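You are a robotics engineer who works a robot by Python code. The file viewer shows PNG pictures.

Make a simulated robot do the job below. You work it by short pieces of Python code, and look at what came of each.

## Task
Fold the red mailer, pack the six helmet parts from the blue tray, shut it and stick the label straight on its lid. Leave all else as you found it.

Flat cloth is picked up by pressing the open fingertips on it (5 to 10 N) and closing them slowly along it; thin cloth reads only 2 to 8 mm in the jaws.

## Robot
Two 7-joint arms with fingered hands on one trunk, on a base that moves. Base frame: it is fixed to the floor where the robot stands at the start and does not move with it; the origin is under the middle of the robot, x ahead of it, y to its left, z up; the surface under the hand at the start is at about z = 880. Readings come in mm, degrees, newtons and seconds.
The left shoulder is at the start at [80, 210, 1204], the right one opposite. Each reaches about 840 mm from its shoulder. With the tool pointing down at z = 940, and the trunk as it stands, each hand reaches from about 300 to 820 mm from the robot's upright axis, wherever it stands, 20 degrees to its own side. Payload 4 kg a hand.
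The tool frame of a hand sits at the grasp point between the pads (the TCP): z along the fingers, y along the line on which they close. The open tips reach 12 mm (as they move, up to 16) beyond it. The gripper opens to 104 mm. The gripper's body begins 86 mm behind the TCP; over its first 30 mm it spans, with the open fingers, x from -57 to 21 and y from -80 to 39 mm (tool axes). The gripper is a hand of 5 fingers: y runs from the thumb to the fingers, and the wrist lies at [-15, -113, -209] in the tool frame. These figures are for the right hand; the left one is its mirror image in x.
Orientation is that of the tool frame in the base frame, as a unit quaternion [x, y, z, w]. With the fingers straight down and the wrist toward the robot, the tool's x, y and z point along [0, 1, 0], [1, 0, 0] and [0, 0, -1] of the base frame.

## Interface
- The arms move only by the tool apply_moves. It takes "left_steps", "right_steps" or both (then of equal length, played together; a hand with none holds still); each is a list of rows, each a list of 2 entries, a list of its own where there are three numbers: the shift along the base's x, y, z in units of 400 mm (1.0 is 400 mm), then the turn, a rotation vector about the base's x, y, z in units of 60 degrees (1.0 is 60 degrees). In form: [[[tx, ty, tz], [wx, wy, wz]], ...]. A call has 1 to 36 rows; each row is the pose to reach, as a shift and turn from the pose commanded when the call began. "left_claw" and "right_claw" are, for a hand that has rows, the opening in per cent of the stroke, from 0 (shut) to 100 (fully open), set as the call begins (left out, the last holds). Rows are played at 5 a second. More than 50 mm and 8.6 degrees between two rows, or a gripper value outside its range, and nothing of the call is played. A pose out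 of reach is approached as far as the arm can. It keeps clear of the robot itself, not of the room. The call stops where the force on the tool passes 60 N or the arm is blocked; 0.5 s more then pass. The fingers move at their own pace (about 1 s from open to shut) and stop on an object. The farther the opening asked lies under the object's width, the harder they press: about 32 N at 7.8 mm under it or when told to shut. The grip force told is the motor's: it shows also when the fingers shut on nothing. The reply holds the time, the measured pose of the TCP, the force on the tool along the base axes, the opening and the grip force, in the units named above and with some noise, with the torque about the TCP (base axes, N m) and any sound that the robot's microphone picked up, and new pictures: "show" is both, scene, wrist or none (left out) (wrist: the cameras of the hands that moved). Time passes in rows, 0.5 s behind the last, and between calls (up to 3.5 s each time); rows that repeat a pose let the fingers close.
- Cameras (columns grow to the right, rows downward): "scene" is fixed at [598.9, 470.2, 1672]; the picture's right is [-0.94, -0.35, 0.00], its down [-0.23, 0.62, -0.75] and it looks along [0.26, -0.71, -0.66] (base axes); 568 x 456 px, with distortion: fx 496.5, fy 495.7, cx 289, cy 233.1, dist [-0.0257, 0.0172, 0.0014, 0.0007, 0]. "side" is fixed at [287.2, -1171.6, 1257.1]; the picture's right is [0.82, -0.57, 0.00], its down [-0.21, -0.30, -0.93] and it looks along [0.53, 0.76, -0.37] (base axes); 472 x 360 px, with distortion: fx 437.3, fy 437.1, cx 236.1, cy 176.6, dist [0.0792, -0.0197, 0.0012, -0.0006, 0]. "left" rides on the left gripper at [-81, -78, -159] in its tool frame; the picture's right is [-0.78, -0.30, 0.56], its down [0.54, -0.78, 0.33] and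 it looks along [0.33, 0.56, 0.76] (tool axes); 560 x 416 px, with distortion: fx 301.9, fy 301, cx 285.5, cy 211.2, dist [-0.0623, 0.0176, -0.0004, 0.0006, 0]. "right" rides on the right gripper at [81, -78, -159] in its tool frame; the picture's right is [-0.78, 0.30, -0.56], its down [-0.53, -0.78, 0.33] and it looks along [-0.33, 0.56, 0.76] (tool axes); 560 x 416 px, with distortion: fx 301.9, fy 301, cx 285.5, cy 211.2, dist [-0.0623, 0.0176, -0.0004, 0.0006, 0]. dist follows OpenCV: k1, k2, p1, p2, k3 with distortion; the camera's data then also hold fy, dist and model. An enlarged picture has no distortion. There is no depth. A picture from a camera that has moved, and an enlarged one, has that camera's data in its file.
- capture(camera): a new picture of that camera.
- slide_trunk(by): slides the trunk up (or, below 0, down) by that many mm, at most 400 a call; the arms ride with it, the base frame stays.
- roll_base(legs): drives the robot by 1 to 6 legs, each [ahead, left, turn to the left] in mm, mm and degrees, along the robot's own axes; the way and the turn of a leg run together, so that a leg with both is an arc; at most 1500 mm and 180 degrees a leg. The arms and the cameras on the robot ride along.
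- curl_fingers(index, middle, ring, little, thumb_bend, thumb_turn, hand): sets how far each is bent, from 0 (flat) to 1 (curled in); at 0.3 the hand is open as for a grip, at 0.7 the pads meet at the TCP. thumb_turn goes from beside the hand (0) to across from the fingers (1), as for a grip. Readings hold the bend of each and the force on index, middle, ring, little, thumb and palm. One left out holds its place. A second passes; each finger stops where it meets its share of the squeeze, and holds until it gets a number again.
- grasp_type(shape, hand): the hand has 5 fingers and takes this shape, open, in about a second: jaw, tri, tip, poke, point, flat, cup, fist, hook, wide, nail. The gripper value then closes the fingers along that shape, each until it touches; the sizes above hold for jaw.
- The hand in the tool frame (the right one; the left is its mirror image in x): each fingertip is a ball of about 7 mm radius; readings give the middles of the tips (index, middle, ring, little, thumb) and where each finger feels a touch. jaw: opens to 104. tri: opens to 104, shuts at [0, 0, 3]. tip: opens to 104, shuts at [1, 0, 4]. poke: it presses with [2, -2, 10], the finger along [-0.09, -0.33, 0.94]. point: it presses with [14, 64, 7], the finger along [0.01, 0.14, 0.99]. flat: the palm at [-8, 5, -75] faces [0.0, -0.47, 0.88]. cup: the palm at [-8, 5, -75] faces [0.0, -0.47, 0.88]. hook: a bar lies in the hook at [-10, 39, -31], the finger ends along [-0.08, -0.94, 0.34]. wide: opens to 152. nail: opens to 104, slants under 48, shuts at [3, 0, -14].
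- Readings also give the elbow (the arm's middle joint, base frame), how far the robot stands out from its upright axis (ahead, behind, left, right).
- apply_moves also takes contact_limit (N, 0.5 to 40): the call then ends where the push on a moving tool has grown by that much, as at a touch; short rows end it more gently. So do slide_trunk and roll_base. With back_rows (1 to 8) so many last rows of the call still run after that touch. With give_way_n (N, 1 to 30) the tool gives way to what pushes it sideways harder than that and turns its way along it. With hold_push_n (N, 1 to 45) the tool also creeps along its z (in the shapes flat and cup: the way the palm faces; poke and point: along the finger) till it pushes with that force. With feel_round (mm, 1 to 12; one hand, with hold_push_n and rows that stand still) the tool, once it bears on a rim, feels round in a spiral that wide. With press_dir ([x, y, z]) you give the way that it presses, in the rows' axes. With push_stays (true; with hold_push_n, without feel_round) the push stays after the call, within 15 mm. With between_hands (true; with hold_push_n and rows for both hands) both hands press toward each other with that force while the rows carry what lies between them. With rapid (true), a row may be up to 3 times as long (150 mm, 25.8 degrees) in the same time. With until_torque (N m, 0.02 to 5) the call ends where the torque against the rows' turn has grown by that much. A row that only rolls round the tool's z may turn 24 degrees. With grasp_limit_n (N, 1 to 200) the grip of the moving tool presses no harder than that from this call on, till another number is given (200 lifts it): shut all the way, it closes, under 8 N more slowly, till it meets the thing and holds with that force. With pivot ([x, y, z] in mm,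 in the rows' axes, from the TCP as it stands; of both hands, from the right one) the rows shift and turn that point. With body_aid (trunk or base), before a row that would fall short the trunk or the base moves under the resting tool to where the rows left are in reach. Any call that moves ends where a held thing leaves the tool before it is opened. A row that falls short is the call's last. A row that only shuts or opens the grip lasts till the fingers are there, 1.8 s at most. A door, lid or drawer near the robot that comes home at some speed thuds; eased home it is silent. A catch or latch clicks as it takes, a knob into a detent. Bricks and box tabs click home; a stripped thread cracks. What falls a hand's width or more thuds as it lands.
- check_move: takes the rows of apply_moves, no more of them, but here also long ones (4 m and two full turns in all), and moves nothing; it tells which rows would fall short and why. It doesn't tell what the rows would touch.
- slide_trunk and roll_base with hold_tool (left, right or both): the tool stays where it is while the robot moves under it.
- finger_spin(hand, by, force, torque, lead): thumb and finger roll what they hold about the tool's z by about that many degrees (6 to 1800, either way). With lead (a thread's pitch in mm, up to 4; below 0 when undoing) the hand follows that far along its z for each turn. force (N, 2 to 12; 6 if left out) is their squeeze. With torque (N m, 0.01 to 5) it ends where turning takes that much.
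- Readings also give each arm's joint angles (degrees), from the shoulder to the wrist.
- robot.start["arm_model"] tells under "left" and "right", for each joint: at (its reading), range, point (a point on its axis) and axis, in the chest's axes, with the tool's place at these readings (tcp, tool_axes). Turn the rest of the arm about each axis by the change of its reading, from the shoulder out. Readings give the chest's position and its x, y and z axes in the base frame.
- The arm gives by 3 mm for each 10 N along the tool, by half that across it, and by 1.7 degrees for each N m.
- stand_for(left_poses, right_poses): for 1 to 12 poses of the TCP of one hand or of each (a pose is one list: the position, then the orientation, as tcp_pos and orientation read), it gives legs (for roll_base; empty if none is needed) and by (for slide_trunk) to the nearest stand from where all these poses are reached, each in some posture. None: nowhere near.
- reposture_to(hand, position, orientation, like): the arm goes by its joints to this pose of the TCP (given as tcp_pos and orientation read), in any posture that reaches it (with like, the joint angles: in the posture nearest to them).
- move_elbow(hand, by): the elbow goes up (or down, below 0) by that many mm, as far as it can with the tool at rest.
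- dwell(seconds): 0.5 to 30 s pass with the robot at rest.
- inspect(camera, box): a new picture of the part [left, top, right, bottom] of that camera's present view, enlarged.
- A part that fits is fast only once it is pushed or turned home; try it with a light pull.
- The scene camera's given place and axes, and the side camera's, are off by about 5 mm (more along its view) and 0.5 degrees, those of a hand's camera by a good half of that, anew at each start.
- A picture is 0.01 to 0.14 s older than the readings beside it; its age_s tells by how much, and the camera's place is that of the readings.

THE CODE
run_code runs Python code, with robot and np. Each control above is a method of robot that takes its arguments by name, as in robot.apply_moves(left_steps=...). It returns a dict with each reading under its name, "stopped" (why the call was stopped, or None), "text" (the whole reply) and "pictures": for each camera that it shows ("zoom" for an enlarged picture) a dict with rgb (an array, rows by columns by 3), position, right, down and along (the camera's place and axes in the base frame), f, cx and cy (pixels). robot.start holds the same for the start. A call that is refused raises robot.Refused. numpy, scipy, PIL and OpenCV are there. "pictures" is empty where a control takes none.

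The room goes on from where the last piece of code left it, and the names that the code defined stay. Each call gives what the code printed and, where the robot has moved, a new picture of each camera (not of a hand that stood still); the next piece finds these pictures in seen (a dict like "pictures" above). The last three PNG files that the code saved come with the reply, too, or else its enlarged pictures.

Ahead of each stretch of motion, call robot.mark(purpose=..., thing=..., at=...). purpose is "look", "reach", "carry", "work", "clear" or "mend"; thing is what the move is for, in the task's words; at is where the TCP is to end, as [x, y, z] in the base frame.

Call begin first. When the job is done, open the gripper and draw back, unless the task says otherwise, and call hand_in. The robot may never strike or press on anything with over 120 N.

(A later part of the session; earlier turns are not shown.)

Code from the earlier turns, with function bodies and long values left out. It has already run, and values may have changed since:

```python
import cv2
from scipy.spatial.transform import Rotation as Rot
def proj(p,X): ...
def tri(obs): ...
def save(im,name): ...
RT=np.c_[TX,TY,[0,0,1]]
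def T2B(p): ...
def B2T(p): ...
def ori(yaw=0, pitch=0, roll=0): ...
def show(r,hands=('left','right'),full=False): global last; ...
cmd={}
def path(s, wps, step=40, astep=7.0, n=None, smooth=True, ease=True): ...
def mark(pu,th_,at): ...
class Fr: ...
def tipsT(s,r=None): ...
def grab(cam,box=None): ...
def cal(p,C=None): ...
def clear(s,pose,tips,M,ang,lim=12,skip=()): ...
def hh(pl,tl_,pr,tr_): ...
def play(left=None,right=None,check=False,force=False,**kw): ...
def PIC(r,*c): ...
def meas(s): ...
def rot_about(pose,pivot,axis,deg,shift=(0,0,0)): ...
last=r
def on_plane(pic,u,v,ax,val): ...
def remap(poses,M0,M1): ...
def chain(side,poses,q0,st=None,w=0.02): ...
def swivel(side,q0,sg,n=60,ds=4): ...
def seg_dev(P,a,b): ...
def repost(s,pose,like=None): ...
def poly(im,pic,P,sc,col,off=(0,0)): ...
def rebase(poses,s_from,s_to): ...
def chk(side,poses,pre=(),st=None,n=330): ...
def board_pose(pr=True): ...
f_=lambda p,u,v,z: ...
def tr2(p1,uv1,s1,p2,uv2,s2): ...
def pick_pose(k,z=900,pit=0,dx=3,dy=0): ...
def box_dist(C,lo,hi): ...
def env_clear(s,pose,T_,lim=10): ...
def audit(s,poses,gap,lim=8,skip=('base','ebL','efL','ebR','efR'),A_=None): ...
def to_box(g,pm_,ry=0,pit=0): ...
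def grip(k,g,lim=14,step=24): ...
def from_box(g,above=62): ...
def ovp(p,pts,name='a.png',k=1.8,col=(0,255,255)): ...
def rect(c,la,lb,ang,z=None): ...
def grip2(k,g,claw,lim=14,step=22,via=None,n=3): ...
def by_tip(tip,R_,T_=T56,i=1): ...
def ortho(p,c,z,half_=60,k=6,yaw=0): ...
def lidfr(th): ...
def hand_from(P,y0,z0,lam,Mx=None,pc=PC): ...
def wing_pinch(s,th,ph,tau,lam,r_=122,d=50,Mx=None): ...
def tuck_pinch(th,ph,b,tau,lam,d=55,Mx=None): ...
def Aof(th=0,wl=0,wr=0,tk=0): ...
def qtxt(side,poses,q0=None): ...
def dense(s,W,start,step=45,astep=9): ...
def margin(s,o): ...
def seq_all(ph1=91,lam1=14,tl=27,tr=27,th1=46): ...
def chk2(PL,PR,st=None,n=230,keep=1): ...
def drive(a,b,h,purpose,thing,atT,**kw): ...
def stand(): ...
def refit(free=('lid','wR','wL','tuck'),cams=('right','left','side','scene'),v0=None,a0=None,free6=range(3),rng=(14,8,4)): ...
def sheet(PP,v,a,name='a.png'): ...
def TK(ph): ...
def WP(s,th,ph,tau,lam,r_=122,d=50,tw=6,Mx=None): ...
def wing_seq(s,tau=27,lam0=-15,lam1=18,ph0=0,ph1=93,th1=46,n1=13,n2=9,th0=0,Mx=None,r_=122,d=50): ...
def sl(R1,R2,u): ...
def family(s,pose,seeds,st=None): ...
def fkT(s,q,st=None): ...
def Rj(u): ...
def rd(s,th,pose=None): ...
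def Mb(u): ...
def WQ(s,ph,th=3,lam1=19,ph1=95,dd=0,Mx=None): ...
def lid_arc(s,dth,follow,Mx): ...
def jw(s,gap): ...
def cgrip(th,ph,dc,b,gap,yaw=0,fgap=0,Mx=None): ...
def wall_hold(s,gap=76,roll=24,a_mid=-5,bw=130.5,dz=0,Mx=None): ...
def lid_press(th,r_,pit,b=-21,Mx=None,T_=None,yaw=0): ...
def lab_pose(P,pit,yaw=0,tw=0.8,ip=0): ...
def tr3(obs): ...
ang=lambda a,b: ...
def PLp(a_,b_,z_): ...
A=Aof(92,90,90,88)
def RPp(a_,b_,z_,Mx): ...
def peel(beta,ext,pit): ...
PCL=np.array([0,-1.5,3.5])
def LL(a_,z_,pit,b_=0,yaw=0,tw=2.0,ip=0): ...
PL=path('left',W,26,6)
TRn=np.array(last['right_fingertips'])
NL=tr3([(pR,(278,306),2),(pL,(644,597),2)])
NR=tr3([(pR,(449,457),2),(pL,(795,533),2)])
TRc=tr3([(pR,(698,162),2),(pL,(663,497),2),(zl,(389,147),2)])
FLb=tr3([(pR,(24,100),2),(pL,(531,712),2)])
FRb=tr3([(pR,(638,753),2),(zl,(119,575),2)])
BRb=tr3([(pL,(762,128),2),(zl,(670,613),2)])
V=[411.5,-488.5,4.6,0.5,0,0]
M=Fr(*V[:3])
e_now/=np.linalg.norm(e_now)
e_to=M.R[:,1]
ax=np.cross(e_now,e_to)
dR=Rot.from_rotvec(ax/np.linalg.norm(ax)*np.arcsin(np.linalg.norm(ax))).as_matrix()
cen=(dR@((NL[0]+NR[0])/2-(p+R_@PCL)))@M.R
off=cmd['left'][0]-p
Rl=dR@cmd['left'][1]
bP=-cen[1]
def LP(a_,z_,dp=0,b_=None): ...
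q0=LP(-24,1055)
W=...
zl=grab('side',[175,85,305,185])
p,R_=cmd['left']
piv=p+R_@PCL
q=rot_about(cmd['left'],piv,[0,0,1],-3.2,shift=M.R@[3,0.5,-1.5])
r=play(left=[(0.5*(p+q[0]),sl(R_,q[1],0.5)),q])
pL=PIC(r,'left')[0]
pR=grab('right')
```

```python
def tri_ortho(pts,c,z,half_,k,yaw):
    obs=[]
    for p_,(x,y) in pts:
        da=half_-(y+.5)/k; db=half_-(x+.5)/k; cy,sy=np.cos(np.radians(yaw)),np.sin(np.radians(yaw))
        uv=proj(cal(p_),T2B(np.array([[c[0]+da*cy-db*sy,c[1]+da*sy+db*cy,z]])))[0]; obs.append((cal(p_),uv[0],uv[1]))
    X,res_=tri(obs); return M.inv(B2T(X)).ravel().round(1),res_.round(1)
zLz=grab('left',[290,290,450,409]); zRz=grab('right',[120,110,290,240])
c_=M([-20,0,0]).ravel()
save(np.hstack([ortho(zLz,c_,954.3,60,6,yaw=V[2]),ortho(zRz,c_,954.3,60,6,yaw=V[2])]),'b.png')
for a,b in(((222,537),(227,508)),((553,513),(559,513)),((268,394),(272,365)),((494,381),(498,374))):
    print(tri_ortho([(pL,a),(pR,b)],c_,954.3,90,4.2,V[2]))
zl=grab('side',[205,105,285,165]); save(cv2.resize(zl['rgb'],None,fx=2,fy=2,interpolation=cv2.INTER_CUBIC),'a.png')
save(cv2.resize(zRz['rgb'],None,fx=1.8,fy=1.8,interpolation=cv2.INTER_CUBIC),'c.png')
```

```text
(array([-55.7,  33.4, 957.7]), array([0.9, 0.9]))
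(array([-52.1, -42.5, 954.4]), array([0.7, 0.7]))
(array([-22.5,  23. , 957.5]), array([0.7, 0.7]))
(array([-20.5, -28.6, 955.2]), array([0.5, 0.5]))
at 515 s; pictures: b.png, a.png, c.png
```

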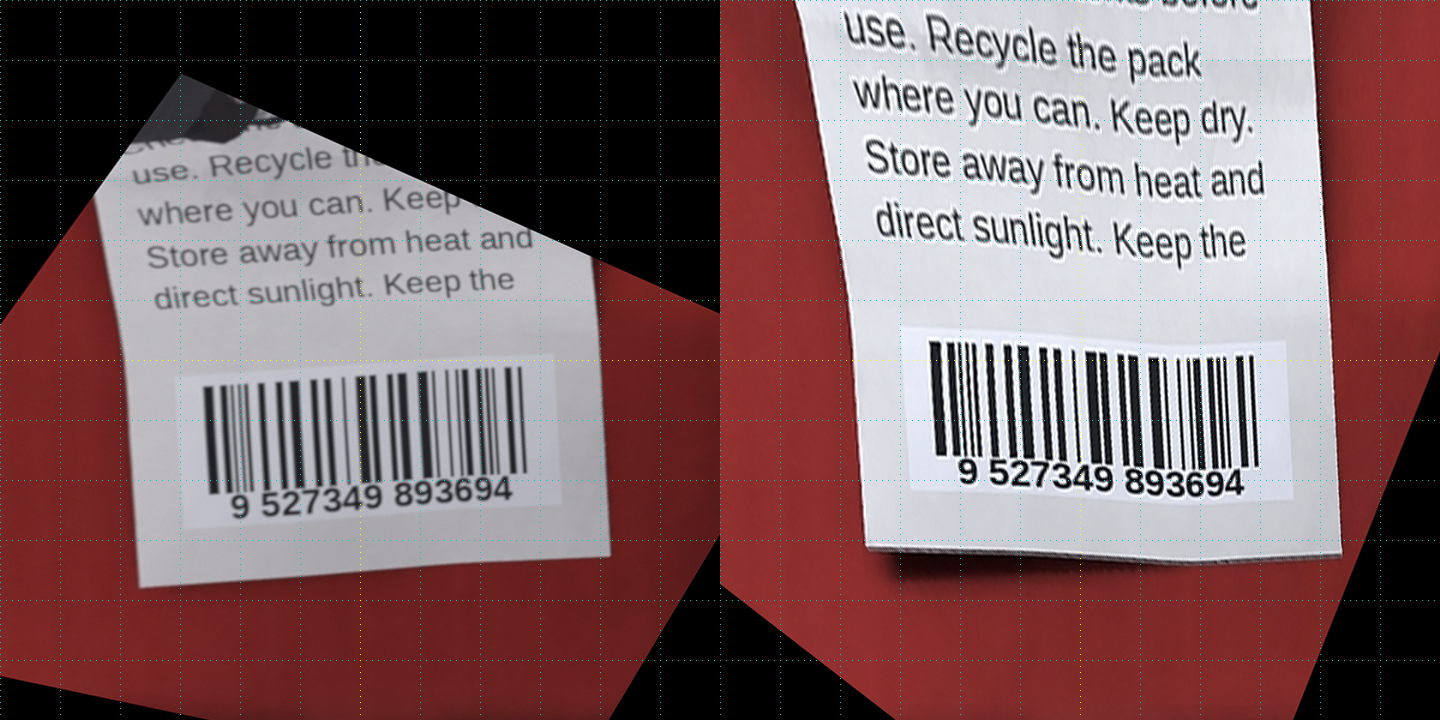

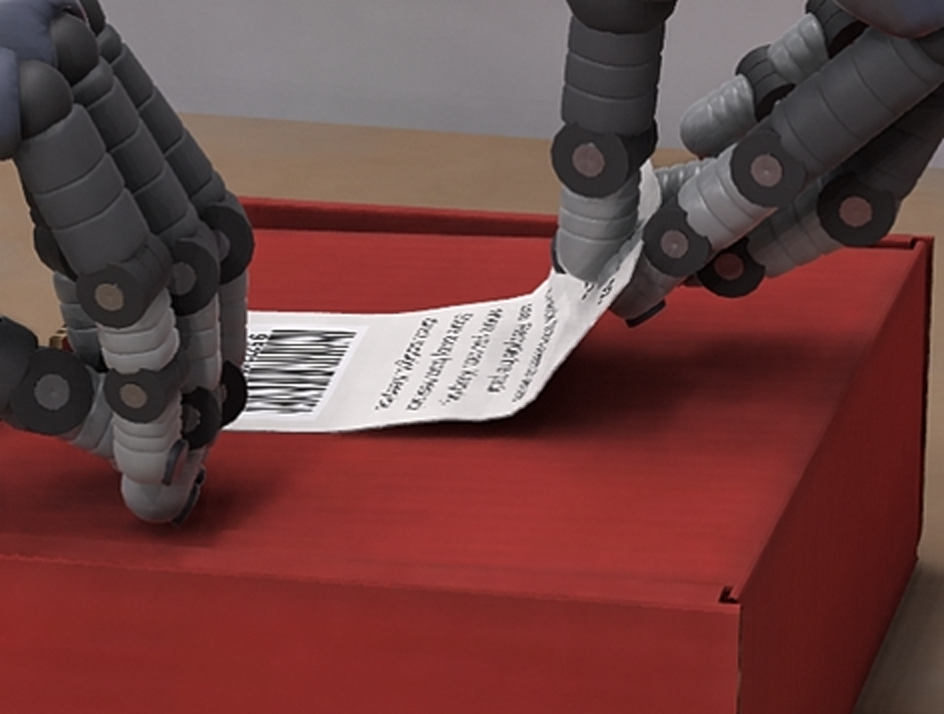

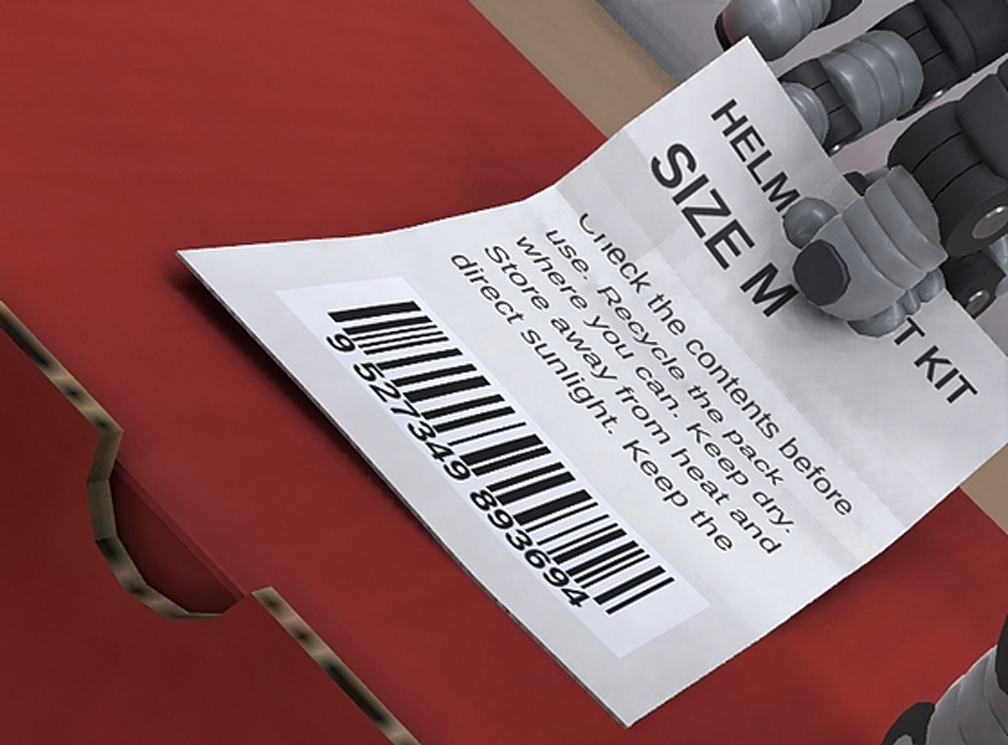

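```python
pr=grab('right'); pl=grab('left'); ps=grab('side',[130,90,330,240]); pc=grab('scene')
save(np.hstack([cv2.resize(pr['rgb'],None,fx=1.5,fy=1.5,interpolation=cv2.INTER_CUBIC),cv2.resize(pl['rgb'],None,fx=1.5,fy=1.5,interpolation=cv2.INTER_CUBIC)]),'a.png')
save(ps['rgb'],'b.png')
c=M([0,0,0]).ravel()
save(np.hstack([ortho(pr,c,954.5,130,3,V[2]),ortho(pl,c,954.5,130,3,V[2])]),'c.png')
show(last)
print(PCL,bP,off,Rl)
```

```text
t 510.8 stopped None {}
  left T [ 452.9 -488.7  986. ] yaw,pitch,roll [  5.1 -28.3   8.1] F [-1.1 -0.1 -0.2] gap 0.0 grip 12.5 ff [6.8, 4.1, 0.0, 0.1, 11.5, 0.1] elbow [ 168. -431. 1171.] q [-12.  71. -21.  27.   9. -91.  18.]
  right T [ 373.7 -573.   963.5] yaw,pitch,roll [31.8 31.6 -0.3] F [-2.3 -0.7 19.4] gap 0.1 grip 5.4 ff [0.0, 34.7, 0.0, 0.0, 0.0, 0.0] elbow [ -41. -828.  984.] q [-11.   6. -10.  99.   5. -37.  -5.]
[ 0.  -1.5  3.5] -4.041899283118972 [1.9 0.9 3.7] [[-0.1  0.9 -0.4]
 [ 1.   0.2  0.1]
 [ 0.1 -0.4 -0.9]]
at 517 s; pictures: a.png, b.png, c.png
```

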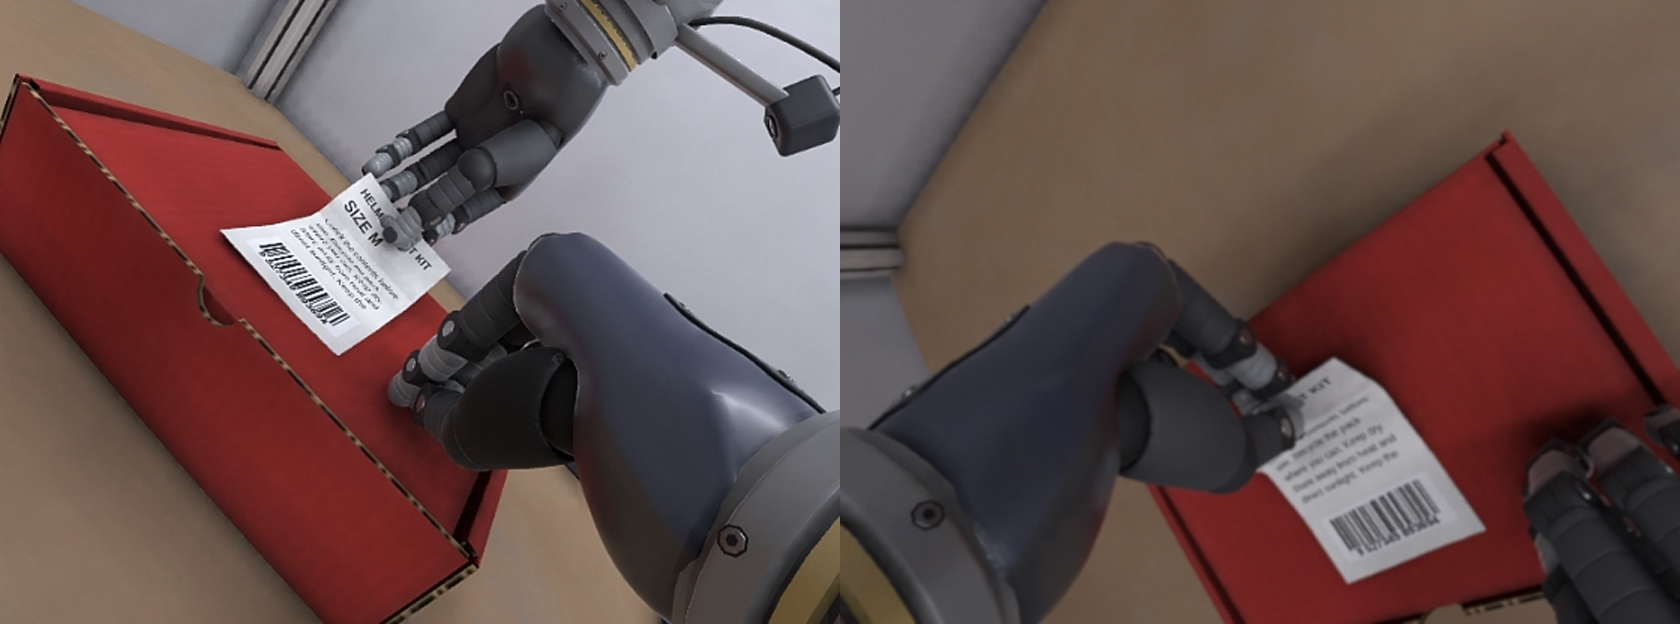

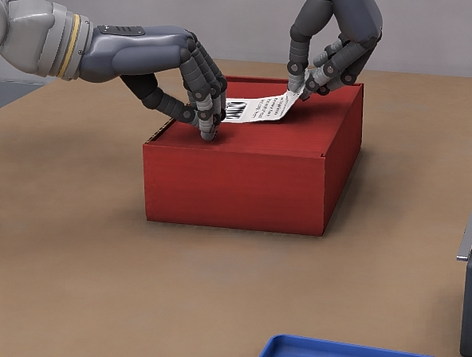

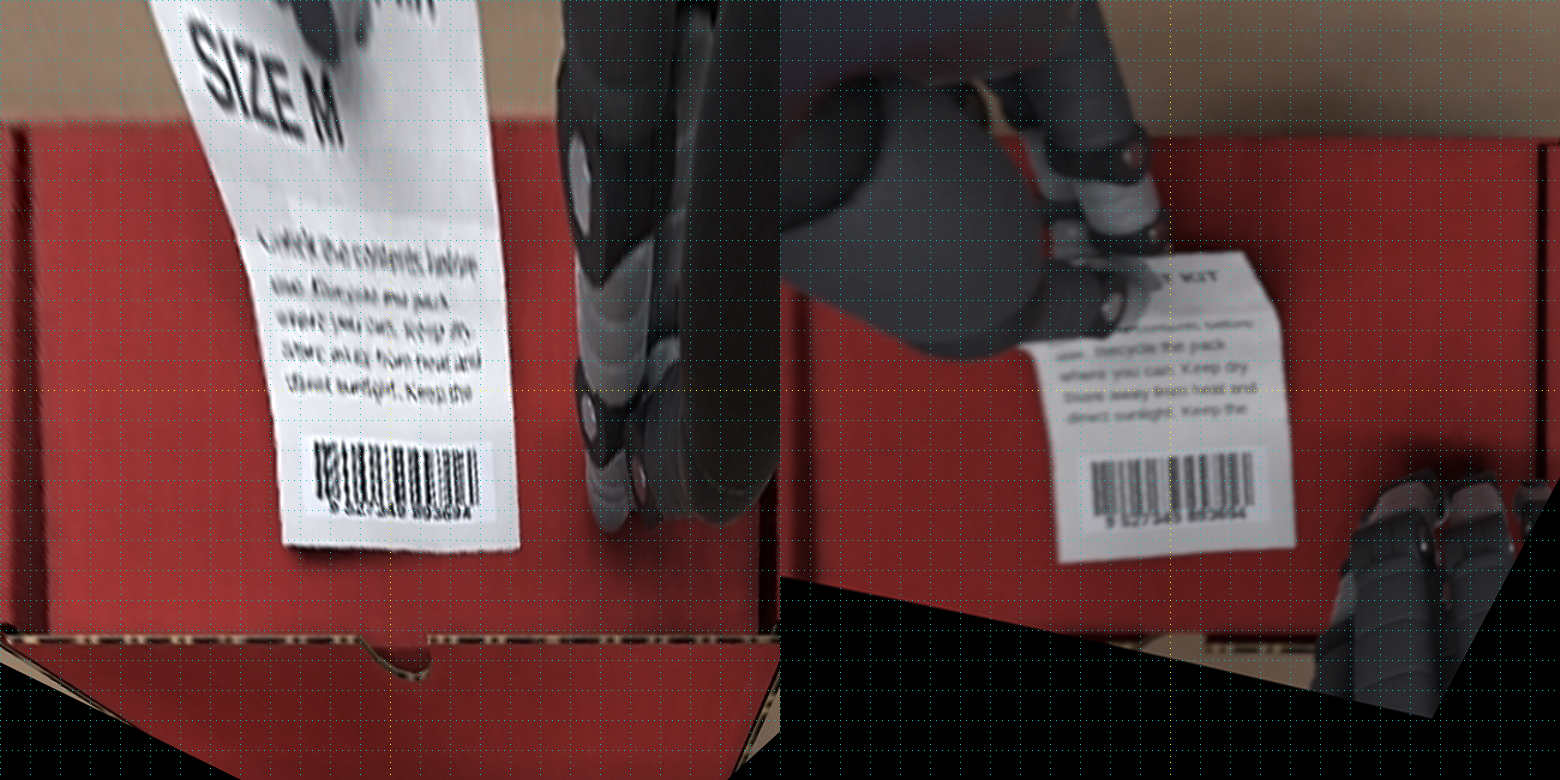

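```python
p,R=cmd['left']
d=-M.R[:,1]
mark('carry','label',p+4*d)
r=play(left=[(p+2*d,R),(p+4*d,R)]); show(r)
pr=grab('right'); pl=grab('left')
save(np.hstack([ortho(pr,c,954.5,100,4,V[2]),ortho(pl,c,954.5,100,4,V[2])]),'c.png')
```

```text
off left [-3.8  0.6 -2. ] ang 0.4
t 518.0 stopped None {}
  left T [ 451.7 -491.7  984.5] yaw,pitch,roll [  5.1 -28.3   8.1] F [ 0.7 -0.2  0.4] gap 0.0 grip 12.2 ff [6.8, 4.1, 0.1, 0.1, 11.6, 0.0] elbow [ 169. -432. 1170.] q [-13.  71. -21.  27.   9. -91.  18.]
t 518.0 stopped None {}
  left T [ 451.7 -491.7  984.5] yaw,pitch,roll [  5.1 -28.3   8.1] F [ 0.7 -0.2  0.4] gap 0.0 grip 12.2 ff [6.8, 4.1, 0.1, 0.1, 11.6, 0.0] elbow [ 169. -432. 1170.] q [-13.  71. -21.  27.   9. -91.  18.]
  right T [ 373.7 -573.   963.5] yaw,pitch,roll [31.7 31.8 -0.4] F [-3.2 -0.4 19.8] gap 0.1 grip 4.7 ff [0.1, 34.6, 0.0, 0.1, 0.0, 0.0] elbow [ -41. -828.  984.] q [-11.   6. -10.  99.   5. -37.  -5.]
at 518 s; pictures: scene, left, side, c.png
```

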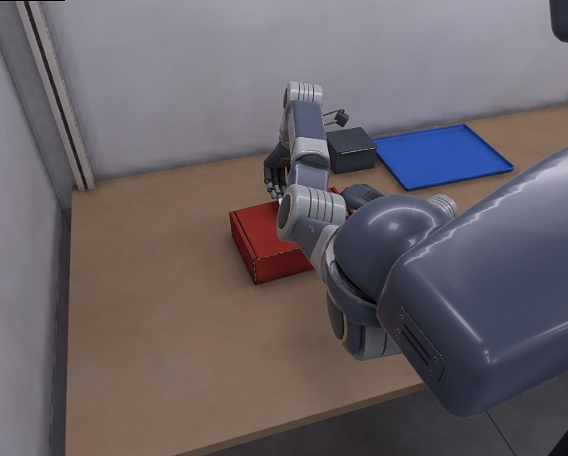

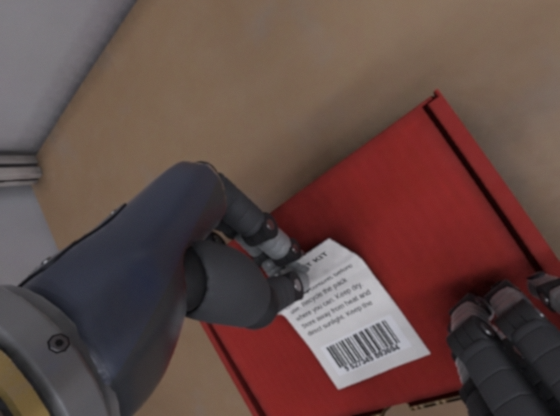

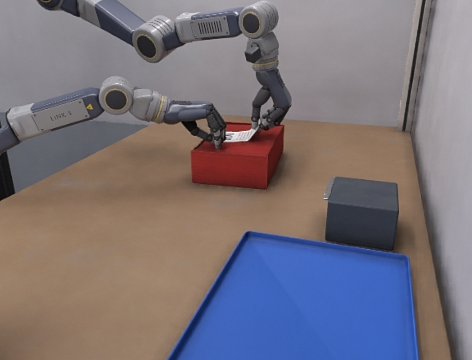

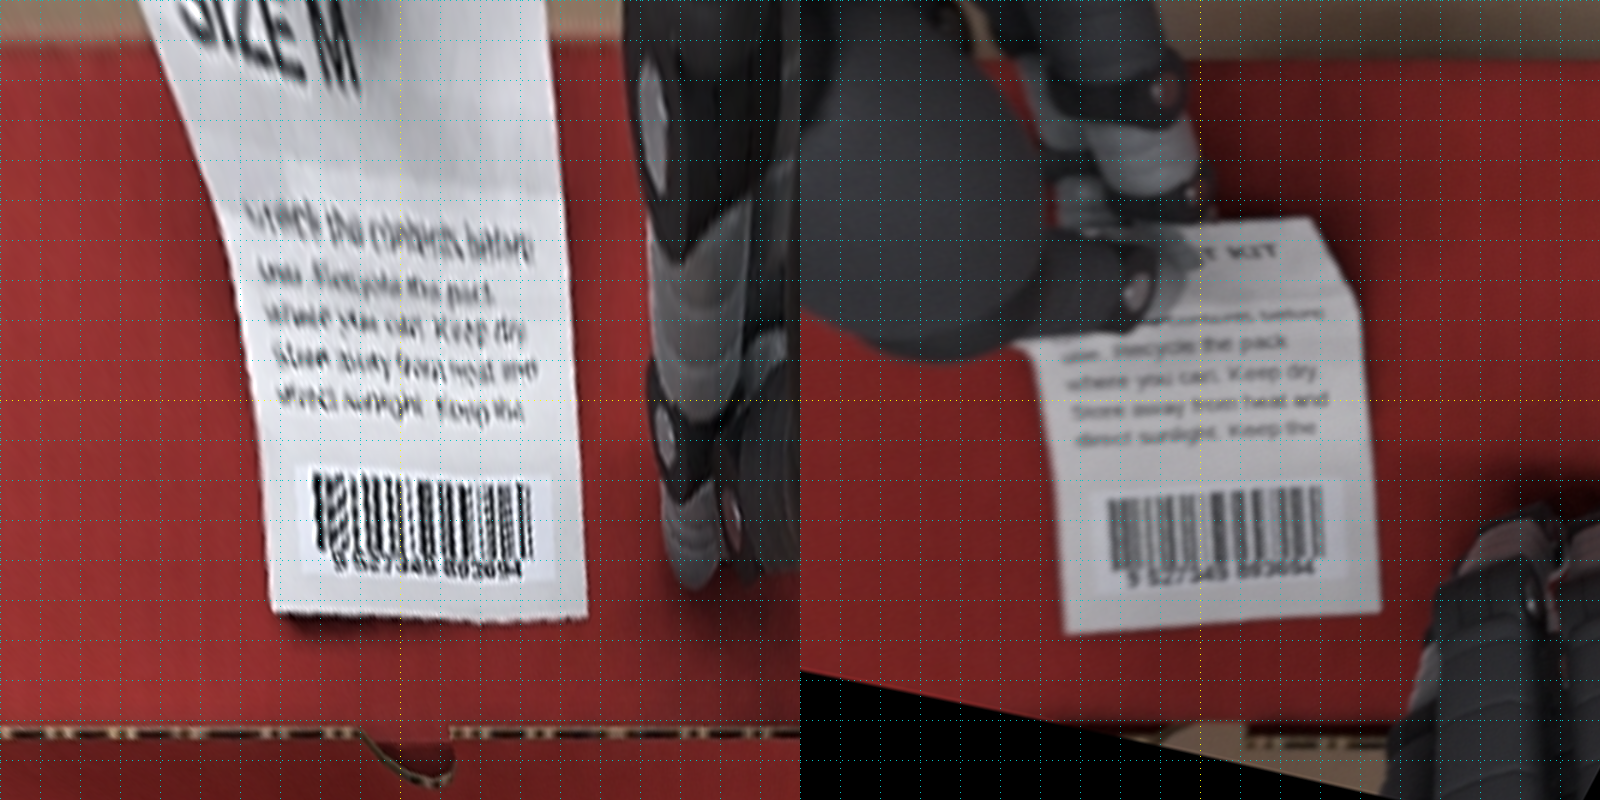

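```python
cmd['left']=(p+4*d,R)
def lab_pts(pts,half_=100,k=4):
    for nm,(a1,a2) in pts.items():
        print(nm,tri_ortho([(pr,a1),(pl,(a2[0]-800,a2[1]))],c,954.5,half_,k,V[2]))
lab_pts({'nearL':((273,611),(1065,635)),'nearR':((587,618),(1381,611)),'barTL':((315,474),(1109,500)),'barTR':((530,484),(1321,486)),'barBL':((318,548),(1113,571)),'barBR':((532,558),(1325,557)),'the':((523,415),(1314,427)),'direct':((278,397),(1076,442))})
print(M.inv(B2T(cal(pl)['position'])), M.inv(B2T(cal(pr)['position'])))
print(M.inv(cmd['left'][0]+cmd['left'][1]@PCL), M.inv(meas('left')[0]+meas('left')[1]@PCL))
```

```text
nearL (array([-56.7,  30. , 957.5]), array([1.1, 1.1]))
nearR (array([-53.1, -45.9, 953.8]), array([0.7, 0.7]))
barTL (array([-23.6,  19.4, 957.6]), array([0.9, 0.9]))
barTR (array([-21.3, -31.7, 955. ]), array([1., 1.]))
barBL (array([-41.3,  18.8, 957.3]), array([0.8, 0.8]))
barBR (array([-39.2, -32.3, 954.6]), array([0.8, 0.8]))
the (array([ -6.3, -30.4, 956.1]), array([1., 1.]))
direct (array([ -8.9,  26.3, 959.5]), array([0.7, 0.7]))
[  50.9 -113.5 1151.8] [-216.7  -76.2 1059. ]
[ 40.5  -7.1 984.1] [ 36.8  -6.1 982.2]
at 518 s; pictures: none, as the robot has not moved
```

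```python
P0=cmd['left']; piv=meas('left')[0]+meas('left')[1]@PCL
def adj(u):
    q=rot_about(P0,piv,[0,0,1],-2.6*u); return rot_about(q,piv,M.R[:,0],-2.8*u,shift=u*(3.3*M.R[:,1]+1.0*M.R[:,0]))
rowsL=[adj(.5),adj(1)]
mark('carry','label',rowsL[-1][0])
r=play(left=rowsL,show='wrist'); cmd['left']=rowsL[-1]
pr=grab('right'); pl=grab('left')
save(np.hstack([ortho(pr,c,954.5,100,4,V[2]),ortho(pl,c,954.5,100,4,V[2])]),'c.png')
```

```text
t 518.9 stopped None {}
  left T [ 452.7 -489.9  987.3] yaw,pitch,roll [  2.4 -28.1   5.2] F [ 0.2 -1.3 -0.1] gap 0.0 grip 12.5 ff [7.0, 3.8, 0.2, 0.0, 11.6, 0.0] elbow [ 167. -424. 1168.] q [-11.  70. -19.  29.  11. -90.  14.]
at 519 s; pictures: scene, left, side, c.png
```

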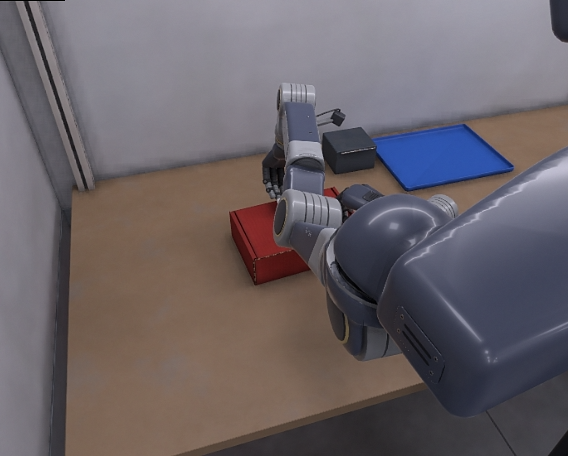

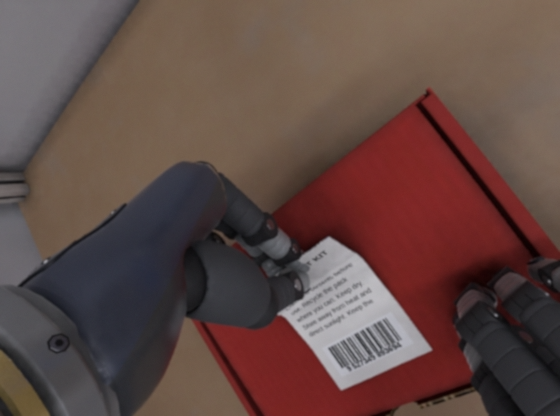

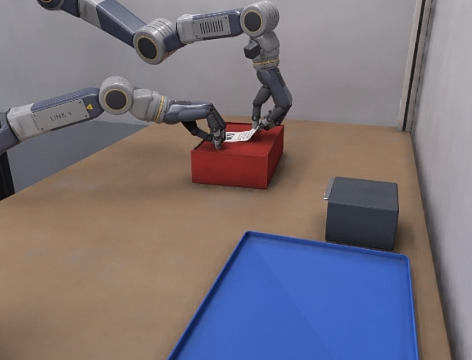

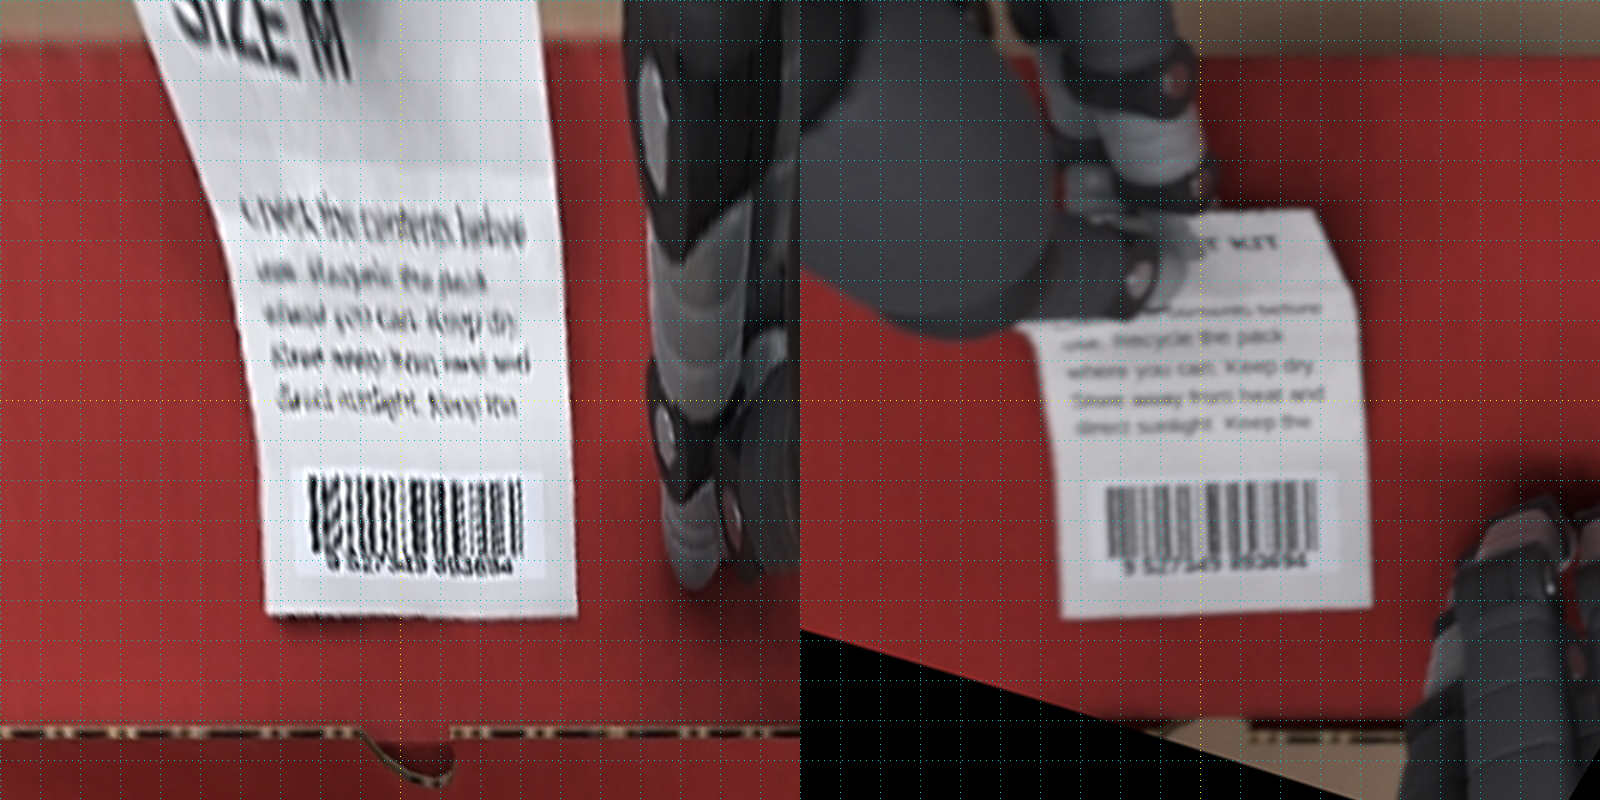

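```python
lab_pts({'nearL':((267,612),(1062,619)),'nearR':((577,615),(1372,607)),'barTL':((309,476),(1106,486)),'barTR':((521,481),(1316,480)),'barBL':((312,552),(1108,557)),'barBR':((523,557),(1318,550)),'the':((517,407),(1310,421)),'direct':((278,398),(1076,429))})
save(np.hstack([ortho(pr,c,954.5,135,3,V[2]),ortho(pl,c,954.5,135,3,V[2])]),'c.png')
z=grab('right',[120,100,330,260]); save(z['rgb'],'a.png')
```

```text
nearL (array([-54.1,  33. , 955.5]), array([0.6, 0.6]))
nearR (array([-52.2, -43.5, 953.6]), array([0.6, 0.6]))
barTL (array([-21.1,  22.1, 955.7]), array([0.5, 0.5]))
barTR (array([-20. , -29.7, 954.5]), array([0.6, 0.6]))
barBL (array([-38.9,  21.9, 955.2]), array([0.5, 0.5]))
barBR (array([-37.8, -30. , 953.8]), array([0.6, 0.6]))
the (array([ -4.8, -29.2, 956.2]), array([0.9, 0.9]))
direct (array([ -6.2,  27.7, 958. ]), array([0.7, 0.7]))
at 521 s; pictures: c.png, a.png
```

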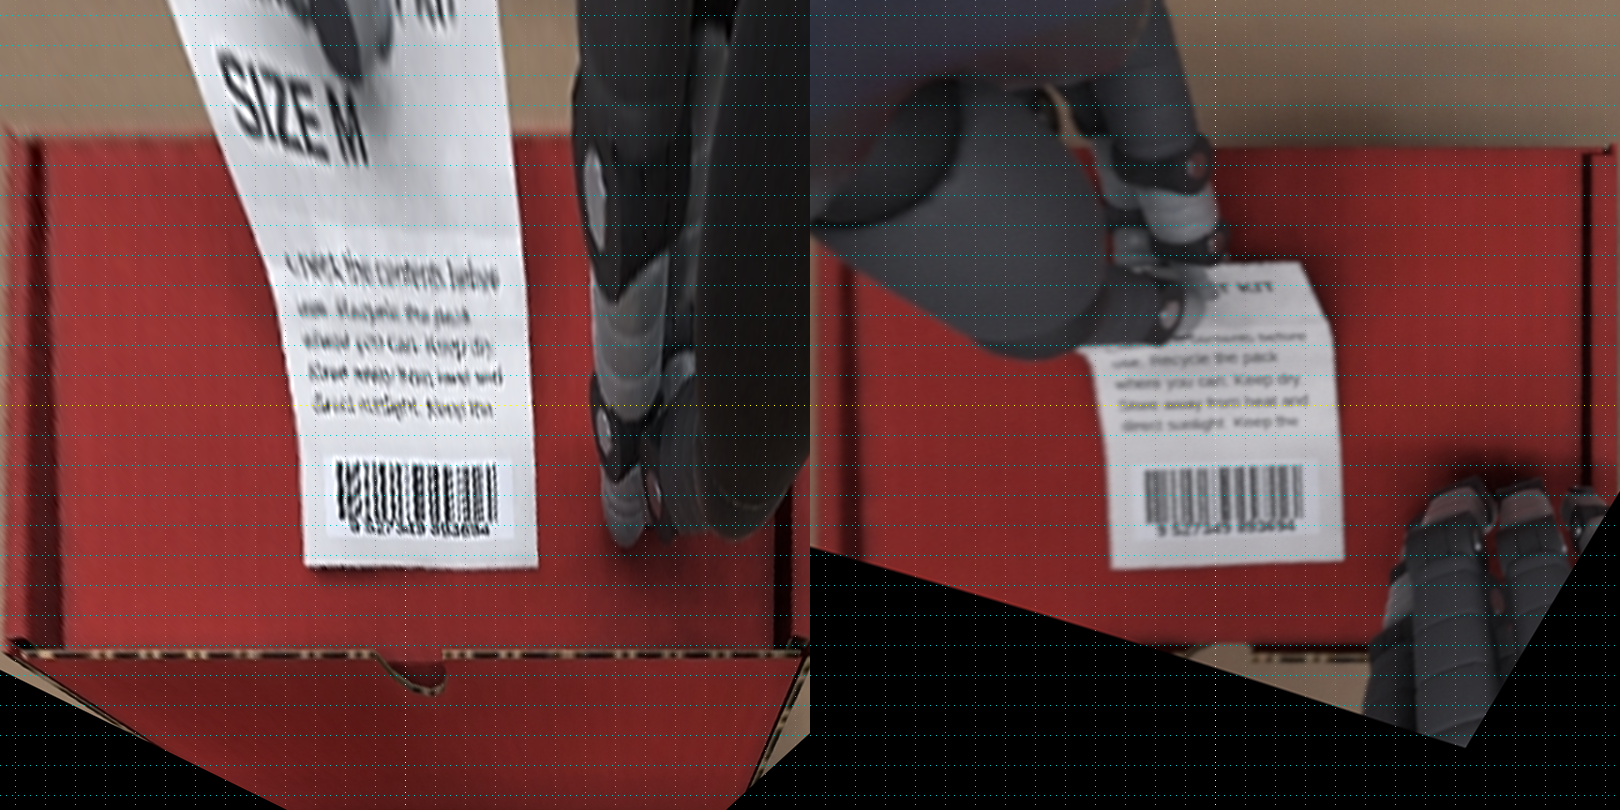

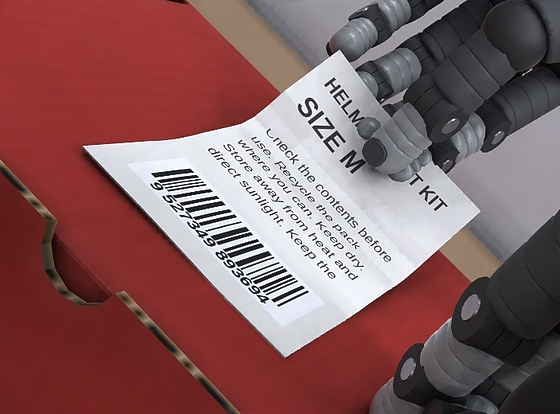

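```python
for s in ('left','right'):
    print(s,M.inv(tipsT(s)).round(1))
    p_,R_=meas(s); print(((tipsT(s)-p_)@R_).round(1))
print(last.get('right_touch'), last.get('left_touch'))
print(last['text'])
```

```text
left [[  40.6  -10.9  981.9]
 [  41.4    4.9  985.1]
 [  41.6   22.4  989.8]
 [  49.    37.1 1001.2]
 [  31.9   -5.6  988.5]]
[[ -6.7   2.1   4.3]
 [  9.4   1.5   2.7]
 [ 27.2  -0.4   0.2]
 [ 43.1   0.9 -11.9]
 [ -1.1  -8.6   3.1]]
right [[ -45.9  -73.5  960.6]
 [ -36.4  -89.7  962.2]
 [ -33.7 -105.2  963.5]
 [ -29.9 -122.2  974.8]
 [ -41.3  -82.2  965.3]]
[[  7.6   0.5   3.7]
 [-11.2   2.2   3. ]
 [-26.2  -1.2  -0.5]
 [-43.2   1.  -12.3]
 [ -2.3   3.   -0.2]]
[None, [-11.9, 2.3, 6.6], None, None, None] [[-7.0, -2.3, 2.8], [9.5, -3.3, 2.5], None, None, [-1.0, -3.2, 4.0]]
time: 518.9
left_tcp_pos: [903.1, -369.6, 987.3]
left_orientation: [0.907, 0.342, -0.042, -0.243]
left_ft_force: [-0.9, -1.0, -0.1]
left_wrist_torque: [0.05, 0.03, 0.02]
left_finger_gap: 0.0
left_grasp_force: 12.5
left_shape: jaw
left_bend: [0.7, 0.71, 0.72, 0.72, 0.69, 1.0]
left_finger forces: [7.0, 3.8, 0.2, 0.0, 11.6, 0.0]
left_fingertips: [[-6.7, 2.1, 4.3], [9.4, 1.5, 2.7], [27.2, -0.4, 0.2], [43.1, 0.9, -11.9], [-1.1, -8.6, 3.1]]
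left_touch: [[-7.0, -2.3, 2.8], [9.5, -3.3, 2.5], -, -, [-1.0, -3.2, 4.0]]
left_joint angles: [-11.1, 70.2, -19.3, 29.0, 10.9, -90.5, 14.4]
left_elbow: [781.5, -103.1, 1167.6]
right_tcp_pos: [788.9, -357.7, 963.5]
right_orientation: [0.791, 0.548, 0.153, 0.227]
right_ft_force: [-1.8, 1.7, 17.9]
right_still pressing with: 20
right_wrist_torque: [-0.28, -0.05, -0.07]
right_finger_gap: 0.1
right_grasp_force: 5.1
right_shape: jaw
right_bend: [0.7, 0.71, 0.72, 0.72, 0.73, 1.0]
right_finger forces: [0.0, 34.0, 0.1, 0.0, 0.0, 0.0]
right_fingertips: [[7.6, 0.5, 3.7], [-11.2, 2.2, 3.0], [-26.2, -1.2, -0.5], [-43.2, 1.0, -12.3], [-2.3, 3.0, -0.2]]
right_touch: [-, [-11.9, 2.3, 6.6], -, -, -]
right_joint angles: [-11.0, 6.0, -10.0, 99.3, 5.4, -36.7, -4.9]
right_elbow: [333.6, -184.6, 984.2]
left joints allow a turn about the tool's z of: [40.0, -30.0]
trunk travel left (down, up): [-659.0, 181.0]
robot x, y, heading: [410.9, 29.2, -45.1]
stands out: [708.0, 270.0, 286.0, 286.0]
chest position: [416.3, 30.6, 1284.1]
chest axes: [[0.7078, -0.7064, -0.0002], [0.7064, 0.7078, 0.0002], [-0.0001, -0.0003, 1.0]]
at 521 s; pictures: none, as the robot has not moved
```

```python
p_,R_=meas('right'); F=np.array(last['right_ft_force'])@RT; fz=R_[:,2]*(F@R_[:,2]); pc_=p_-0.3*fz-0.15*(F-fz); print(pc_,cmd['right'][0])
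TR=((tipsT('right')-p_)@R_); TL=((tipsT('left')-meas('left')[0])@meas('left')[1])
def zl(a_): return 954+3.5*(a_+55)/139   # lid surface
def RW(a_,b_,dz=0,yaw=14,pit=28,roll=0):
    R=M.R@ori(yaw,pit,roll); mid=(TR[0]+TR[1])/2
    return (M([a_,b_,zl(a_)+7+dz]).ravel()-R@mid,R)
q0=last['right_joint angles']
print([j['range'] for j in robot.start['arm_model']['right']['joints']] if 'joints' in robot.start['arm_model']['right'] else robot.start['arm_model']['right'])
ps_=[RW(-43,-60,14,26,30),RW(-43,-4,12),RW(-43,-4,0),RW(0,-4),RW(54,-4),RW(54,20),RW(-45,20),RW(-45,-26),RW(54,-26)]
for (q,e,ea,el),P in zip(chain('right',ps_,q0),ps_): print(np.round(q),round(e,1),el.round(0),hh(meas('left'),TL,P,TR),clear('right',P,TR,M,A,lim=6))
print(M.inv(TR@ps_[2][1].T+ps_[2][0]).round(1))
print(chk('right',ps_))
```

```text
[ 375.1 -572.4  958.7] [ 374.8 -568.   959.1]
{'at': [45.94, 45.73, -23.6, 114.16, 34.18, -115.19, 2.87], 'range': [[-107.0, 107.0], [-66.0, 124.0], [-147.0, 147.0], [2.0, 147.0], [-164.0, 164.0], [-115.0, 115.0], [-172.0, 172.0]], 'point': [[76.9, -209.1, 70.4], [77.1, -209.1, 0.4], [122.1, -255.5, -62.2], [212.4, -360.0, -221.7], [241.7, -344.7, -129.3], [336.0, -335.4, 51.3], [378.3, -335.4, -4.5]], 'axis': [[0.0024, -0.0007, -1.0], [-0.7186, -0.6954, -0.0012], [0.4996, -0.5151, -0.6965], [-0.4648, -0.8379, 0.2862], [0.4625, 0.0459, 0.8855], [0.0396, -0.9987, 0.0311], [0.6047, -0.0008, -0.7964]], 'slides': [False, False, False, False, False, False, False], 'tcp': [450.2, -320.6, -157.5], 'tool_axes': [[0.0003, 1.0, -0.0008], [1.0, -0.0003, 0.0037], [0.0037, -0.0008, -1.0]]}
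[-15.  10. -11.  99.  -3. -42.   5.] 0.0 [[ -61. -834. 1354.]
 [ -61. -834. 1284.]
 [ -45. -828. 1196.]
 [ -26. -824.  986.]
 [  43. -776. 1036.]
 [ 203. -668. 1102.]
 [ 259. -635. 1075.]] th/mid 67 []
[-29.  19. -13.  89. -32. -53.  39.] 0.0 [[ -61. -834. 1354.]
 [ -61. -834. 1284.]
 [ -37. -816. 1200.]
 [   7. -790.  995.]
 [  60. -723. 1044.]
 [ 183. -573. 1107.]
 [ 243. -552. 1077.]] th/mid 46 []
[-29.  18. -13.  88. -33. -51.  41.] 0.0 [[ -61. -834. 1354.]
 [ -61. -834. 1284.]
 [ -38. -817. 1199.]
 [   4. -792.  994.]
 [  58. -724. 1039.]
 [ 183. -573. 1095.]
 [ 243. -552. 1065.]] thT/mid 44 ['lid-idxT -0', 'lid-midT 1', 'lid-ringT 2']
[-27.  24. -12.  80. -30. -48.  38.] 0.0 [[ -61. -834. 1354.]
 [ -61. -834. 1284.]
 [ -30. -813. 1203.]
 [  30. -778. 1003.]
 [  89. -713. 1046.]
 [ 225. -569. 1096.]
 [ 286. -549. 1067.]] th/mid 2 ['lid-idxT -1', 'lid-midT 1', 'lid-ringT 2']
[-24.  32. -11.  69. -26. -43.  36.] 0.0 [[ -61. -834. 1354.]
 [ -61. -834. 1284.]
 [ -19. -809. 1209.]
 [  65. -762. 1021.]
 [ 131. -699. 1059.]
 [ 279. -565. 1098.]
 [ 339. -545. 1068.]] th/mid -18 ['lid-idxT -1', 'lid-midT -0', 'lid-ringT 2']
[-27.  35. -11.  65. -29. -43.  40.] 0.0 [[ -61. -834. 1354.]
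 [ -61. -834. 1284.]
 [ -18. -805. 1211.]
 [  72. -749. 1028.]
 [ 135. -683. 1064.]
 [ 277. -541. 1098.]
 [ 337. -521. 1068.]] th/ring -19 ['lid-idxT -1', 'lid-midT -0', 'lid-ringT 2']
[-32.  21. -14.  84. -36. -53.  45.] 0.0 [[ -61. -834. 1354.]
 [ -61. -834. 1284.]
 [ -35. -813. 1201.]
 [  13. -780.  998.]
 [  63. -708. 1042.]
 [ 179. -549. 1095.]
 [ 239. -529. 1065.]] thT/mid 49 ['lid-idxT -0', 'lid-midT 1', 'lid-ringT 2']
[-27.  15. -12.  91. -31. -50.  37.] 0.0 [[ -61. -834. 1354.]
 [ -61. -834. 1284.]
 [ -41. -821. 1198.]
 [  -7. -803.  990.]
 [  50. -739. 1037.]
 [ 182. -595. 1095.]
 [ 242. -574. 1065.]] thT/mid 51 ['lid-idxT -0', 'lid-midT 1', 'lid-ringT 2']
[-22.  30. -11.  72. -23. -42.  31.] 0.0 [[ -61. -834. 1354.]
 [ -61. -834. 1284.]
 [ -21. -812. 1207.]
 [  59. -772. 1016.]
 [ 127. -714. 1055.]
 [ 281. -587. 1098.]
 [ 341. -566. 1068.]] th/idx -14 ['lid-idxT -1', 'lid-midT -0', 'lid-ringT 2']
[[-45.8   5.  960.6]
 [-40.2 -13.  962. ]
 [-41.  -28.7 963.5]
 [-40.4 -46.  975. ]
 [-43.1  -4.5 965.2]]
every row is in reach
at 523 s; pictures: scene, side
```

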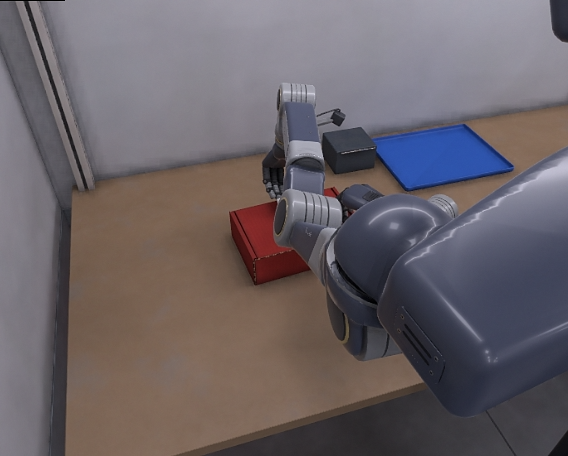

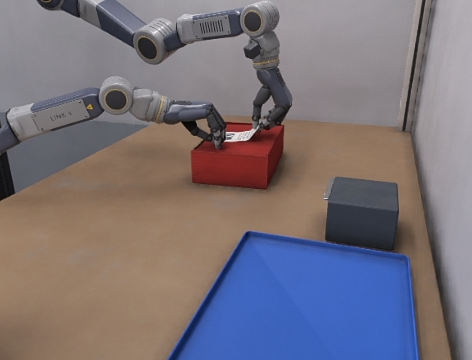

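```python
cmd['right']=(pc_,cmd['right'][1])
def RW(a_,b_,dz=0,yaw=13,pit=28,roll=4.5):
    R=M.R@ori(yaw,pit,roll)
    return (M([a_,b_,zl(a_)+7+dz]).ravel()-R@TR[1],R)     # b_ = middle fingertip
print(M.inv(TR@RW(-42,-4)[1].T+RW(-42,-4)[0]).round(1))
up=(pc_+np.array([0,3,20.]),cmd['right'][1])
PR_=path('right',[up,RW(-42,-45,20,20,29,3),RW(-42,-4,10)],step=25)
n=len(PR_)
P0=cmd['left']; piv=meas('left')[0]+meas('left')[1]@PCL
def adj(u):
    q=rot_about(P0,piv,[0,0,1],-1.9*u); return rot_about(q,piv,M.R[:,0],-1.3*u,shift=u*(1.0*M.R[:,1]))
PL_=[adj(min(1,(i+1)/2)) for i in range(n)]
print(n,[clear('right',P,TR,M,A,lim=4) for P in PR_])
mark('reach','label',PR_[-1][0])
r=play(left=PL_,right=PR_); cmd['left']=PL_[-1]
pr=grab('right'); pl=grab('left')
save(np.hstack([ortho(pr,c,954.5,100,4,V[2]),ortho(pl,c,954.5,100,4,V[2])]),'c.png')
print(M.inv(tipsT('right')).round(1))
```

```text
[[-47.4  14.1 961.4]
 [-42.   -4.  961.3]
 [-43.1 -19.7 961.6]
 [-42.6 -37.9 971.7]
 [-44.7   4.2 965.2]]
6 [[], [], [], [], [], []]
  off right [-0.4  1.6 -8.1] ang 0.1
t 525.5 stopped None {}
  left T [ 452.7 -487.2  986. ] yaw,pitch,roll [  0.6 -28.1   3.8] F [-0.   0.8  0.3] gap 0.0 grip 12.2 ff [7.2, 4.3, 0.0, 0.1, 10.9, 0.1] elbow [ 162. -420. 1161.] q [-10.  69. -19.  31.  12. -91.  12.]
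  right T [ 363.1 -484.7  965.7] yaw,pitch,roll [17.5 27.9  4.5] F [-0.5 -0.8  3.1] gap 0.1 grip 22.1 ff [0.0, 0.0, 0.0, 0.0, 0.1, 0.1] elbow [   1. -790.  994.] q [-30.  17. -14.  90. -34. -52.  45.]
[[-47.6  15.2 963.6]
 [-40.   -1.3 962.8]
 [-39.  -18.  964.6]
 [-39.8 -35.4 975.2]
 [-44.3   7.7 967.8]]
at 526 s; pictures: scene, right, side, c.png
```

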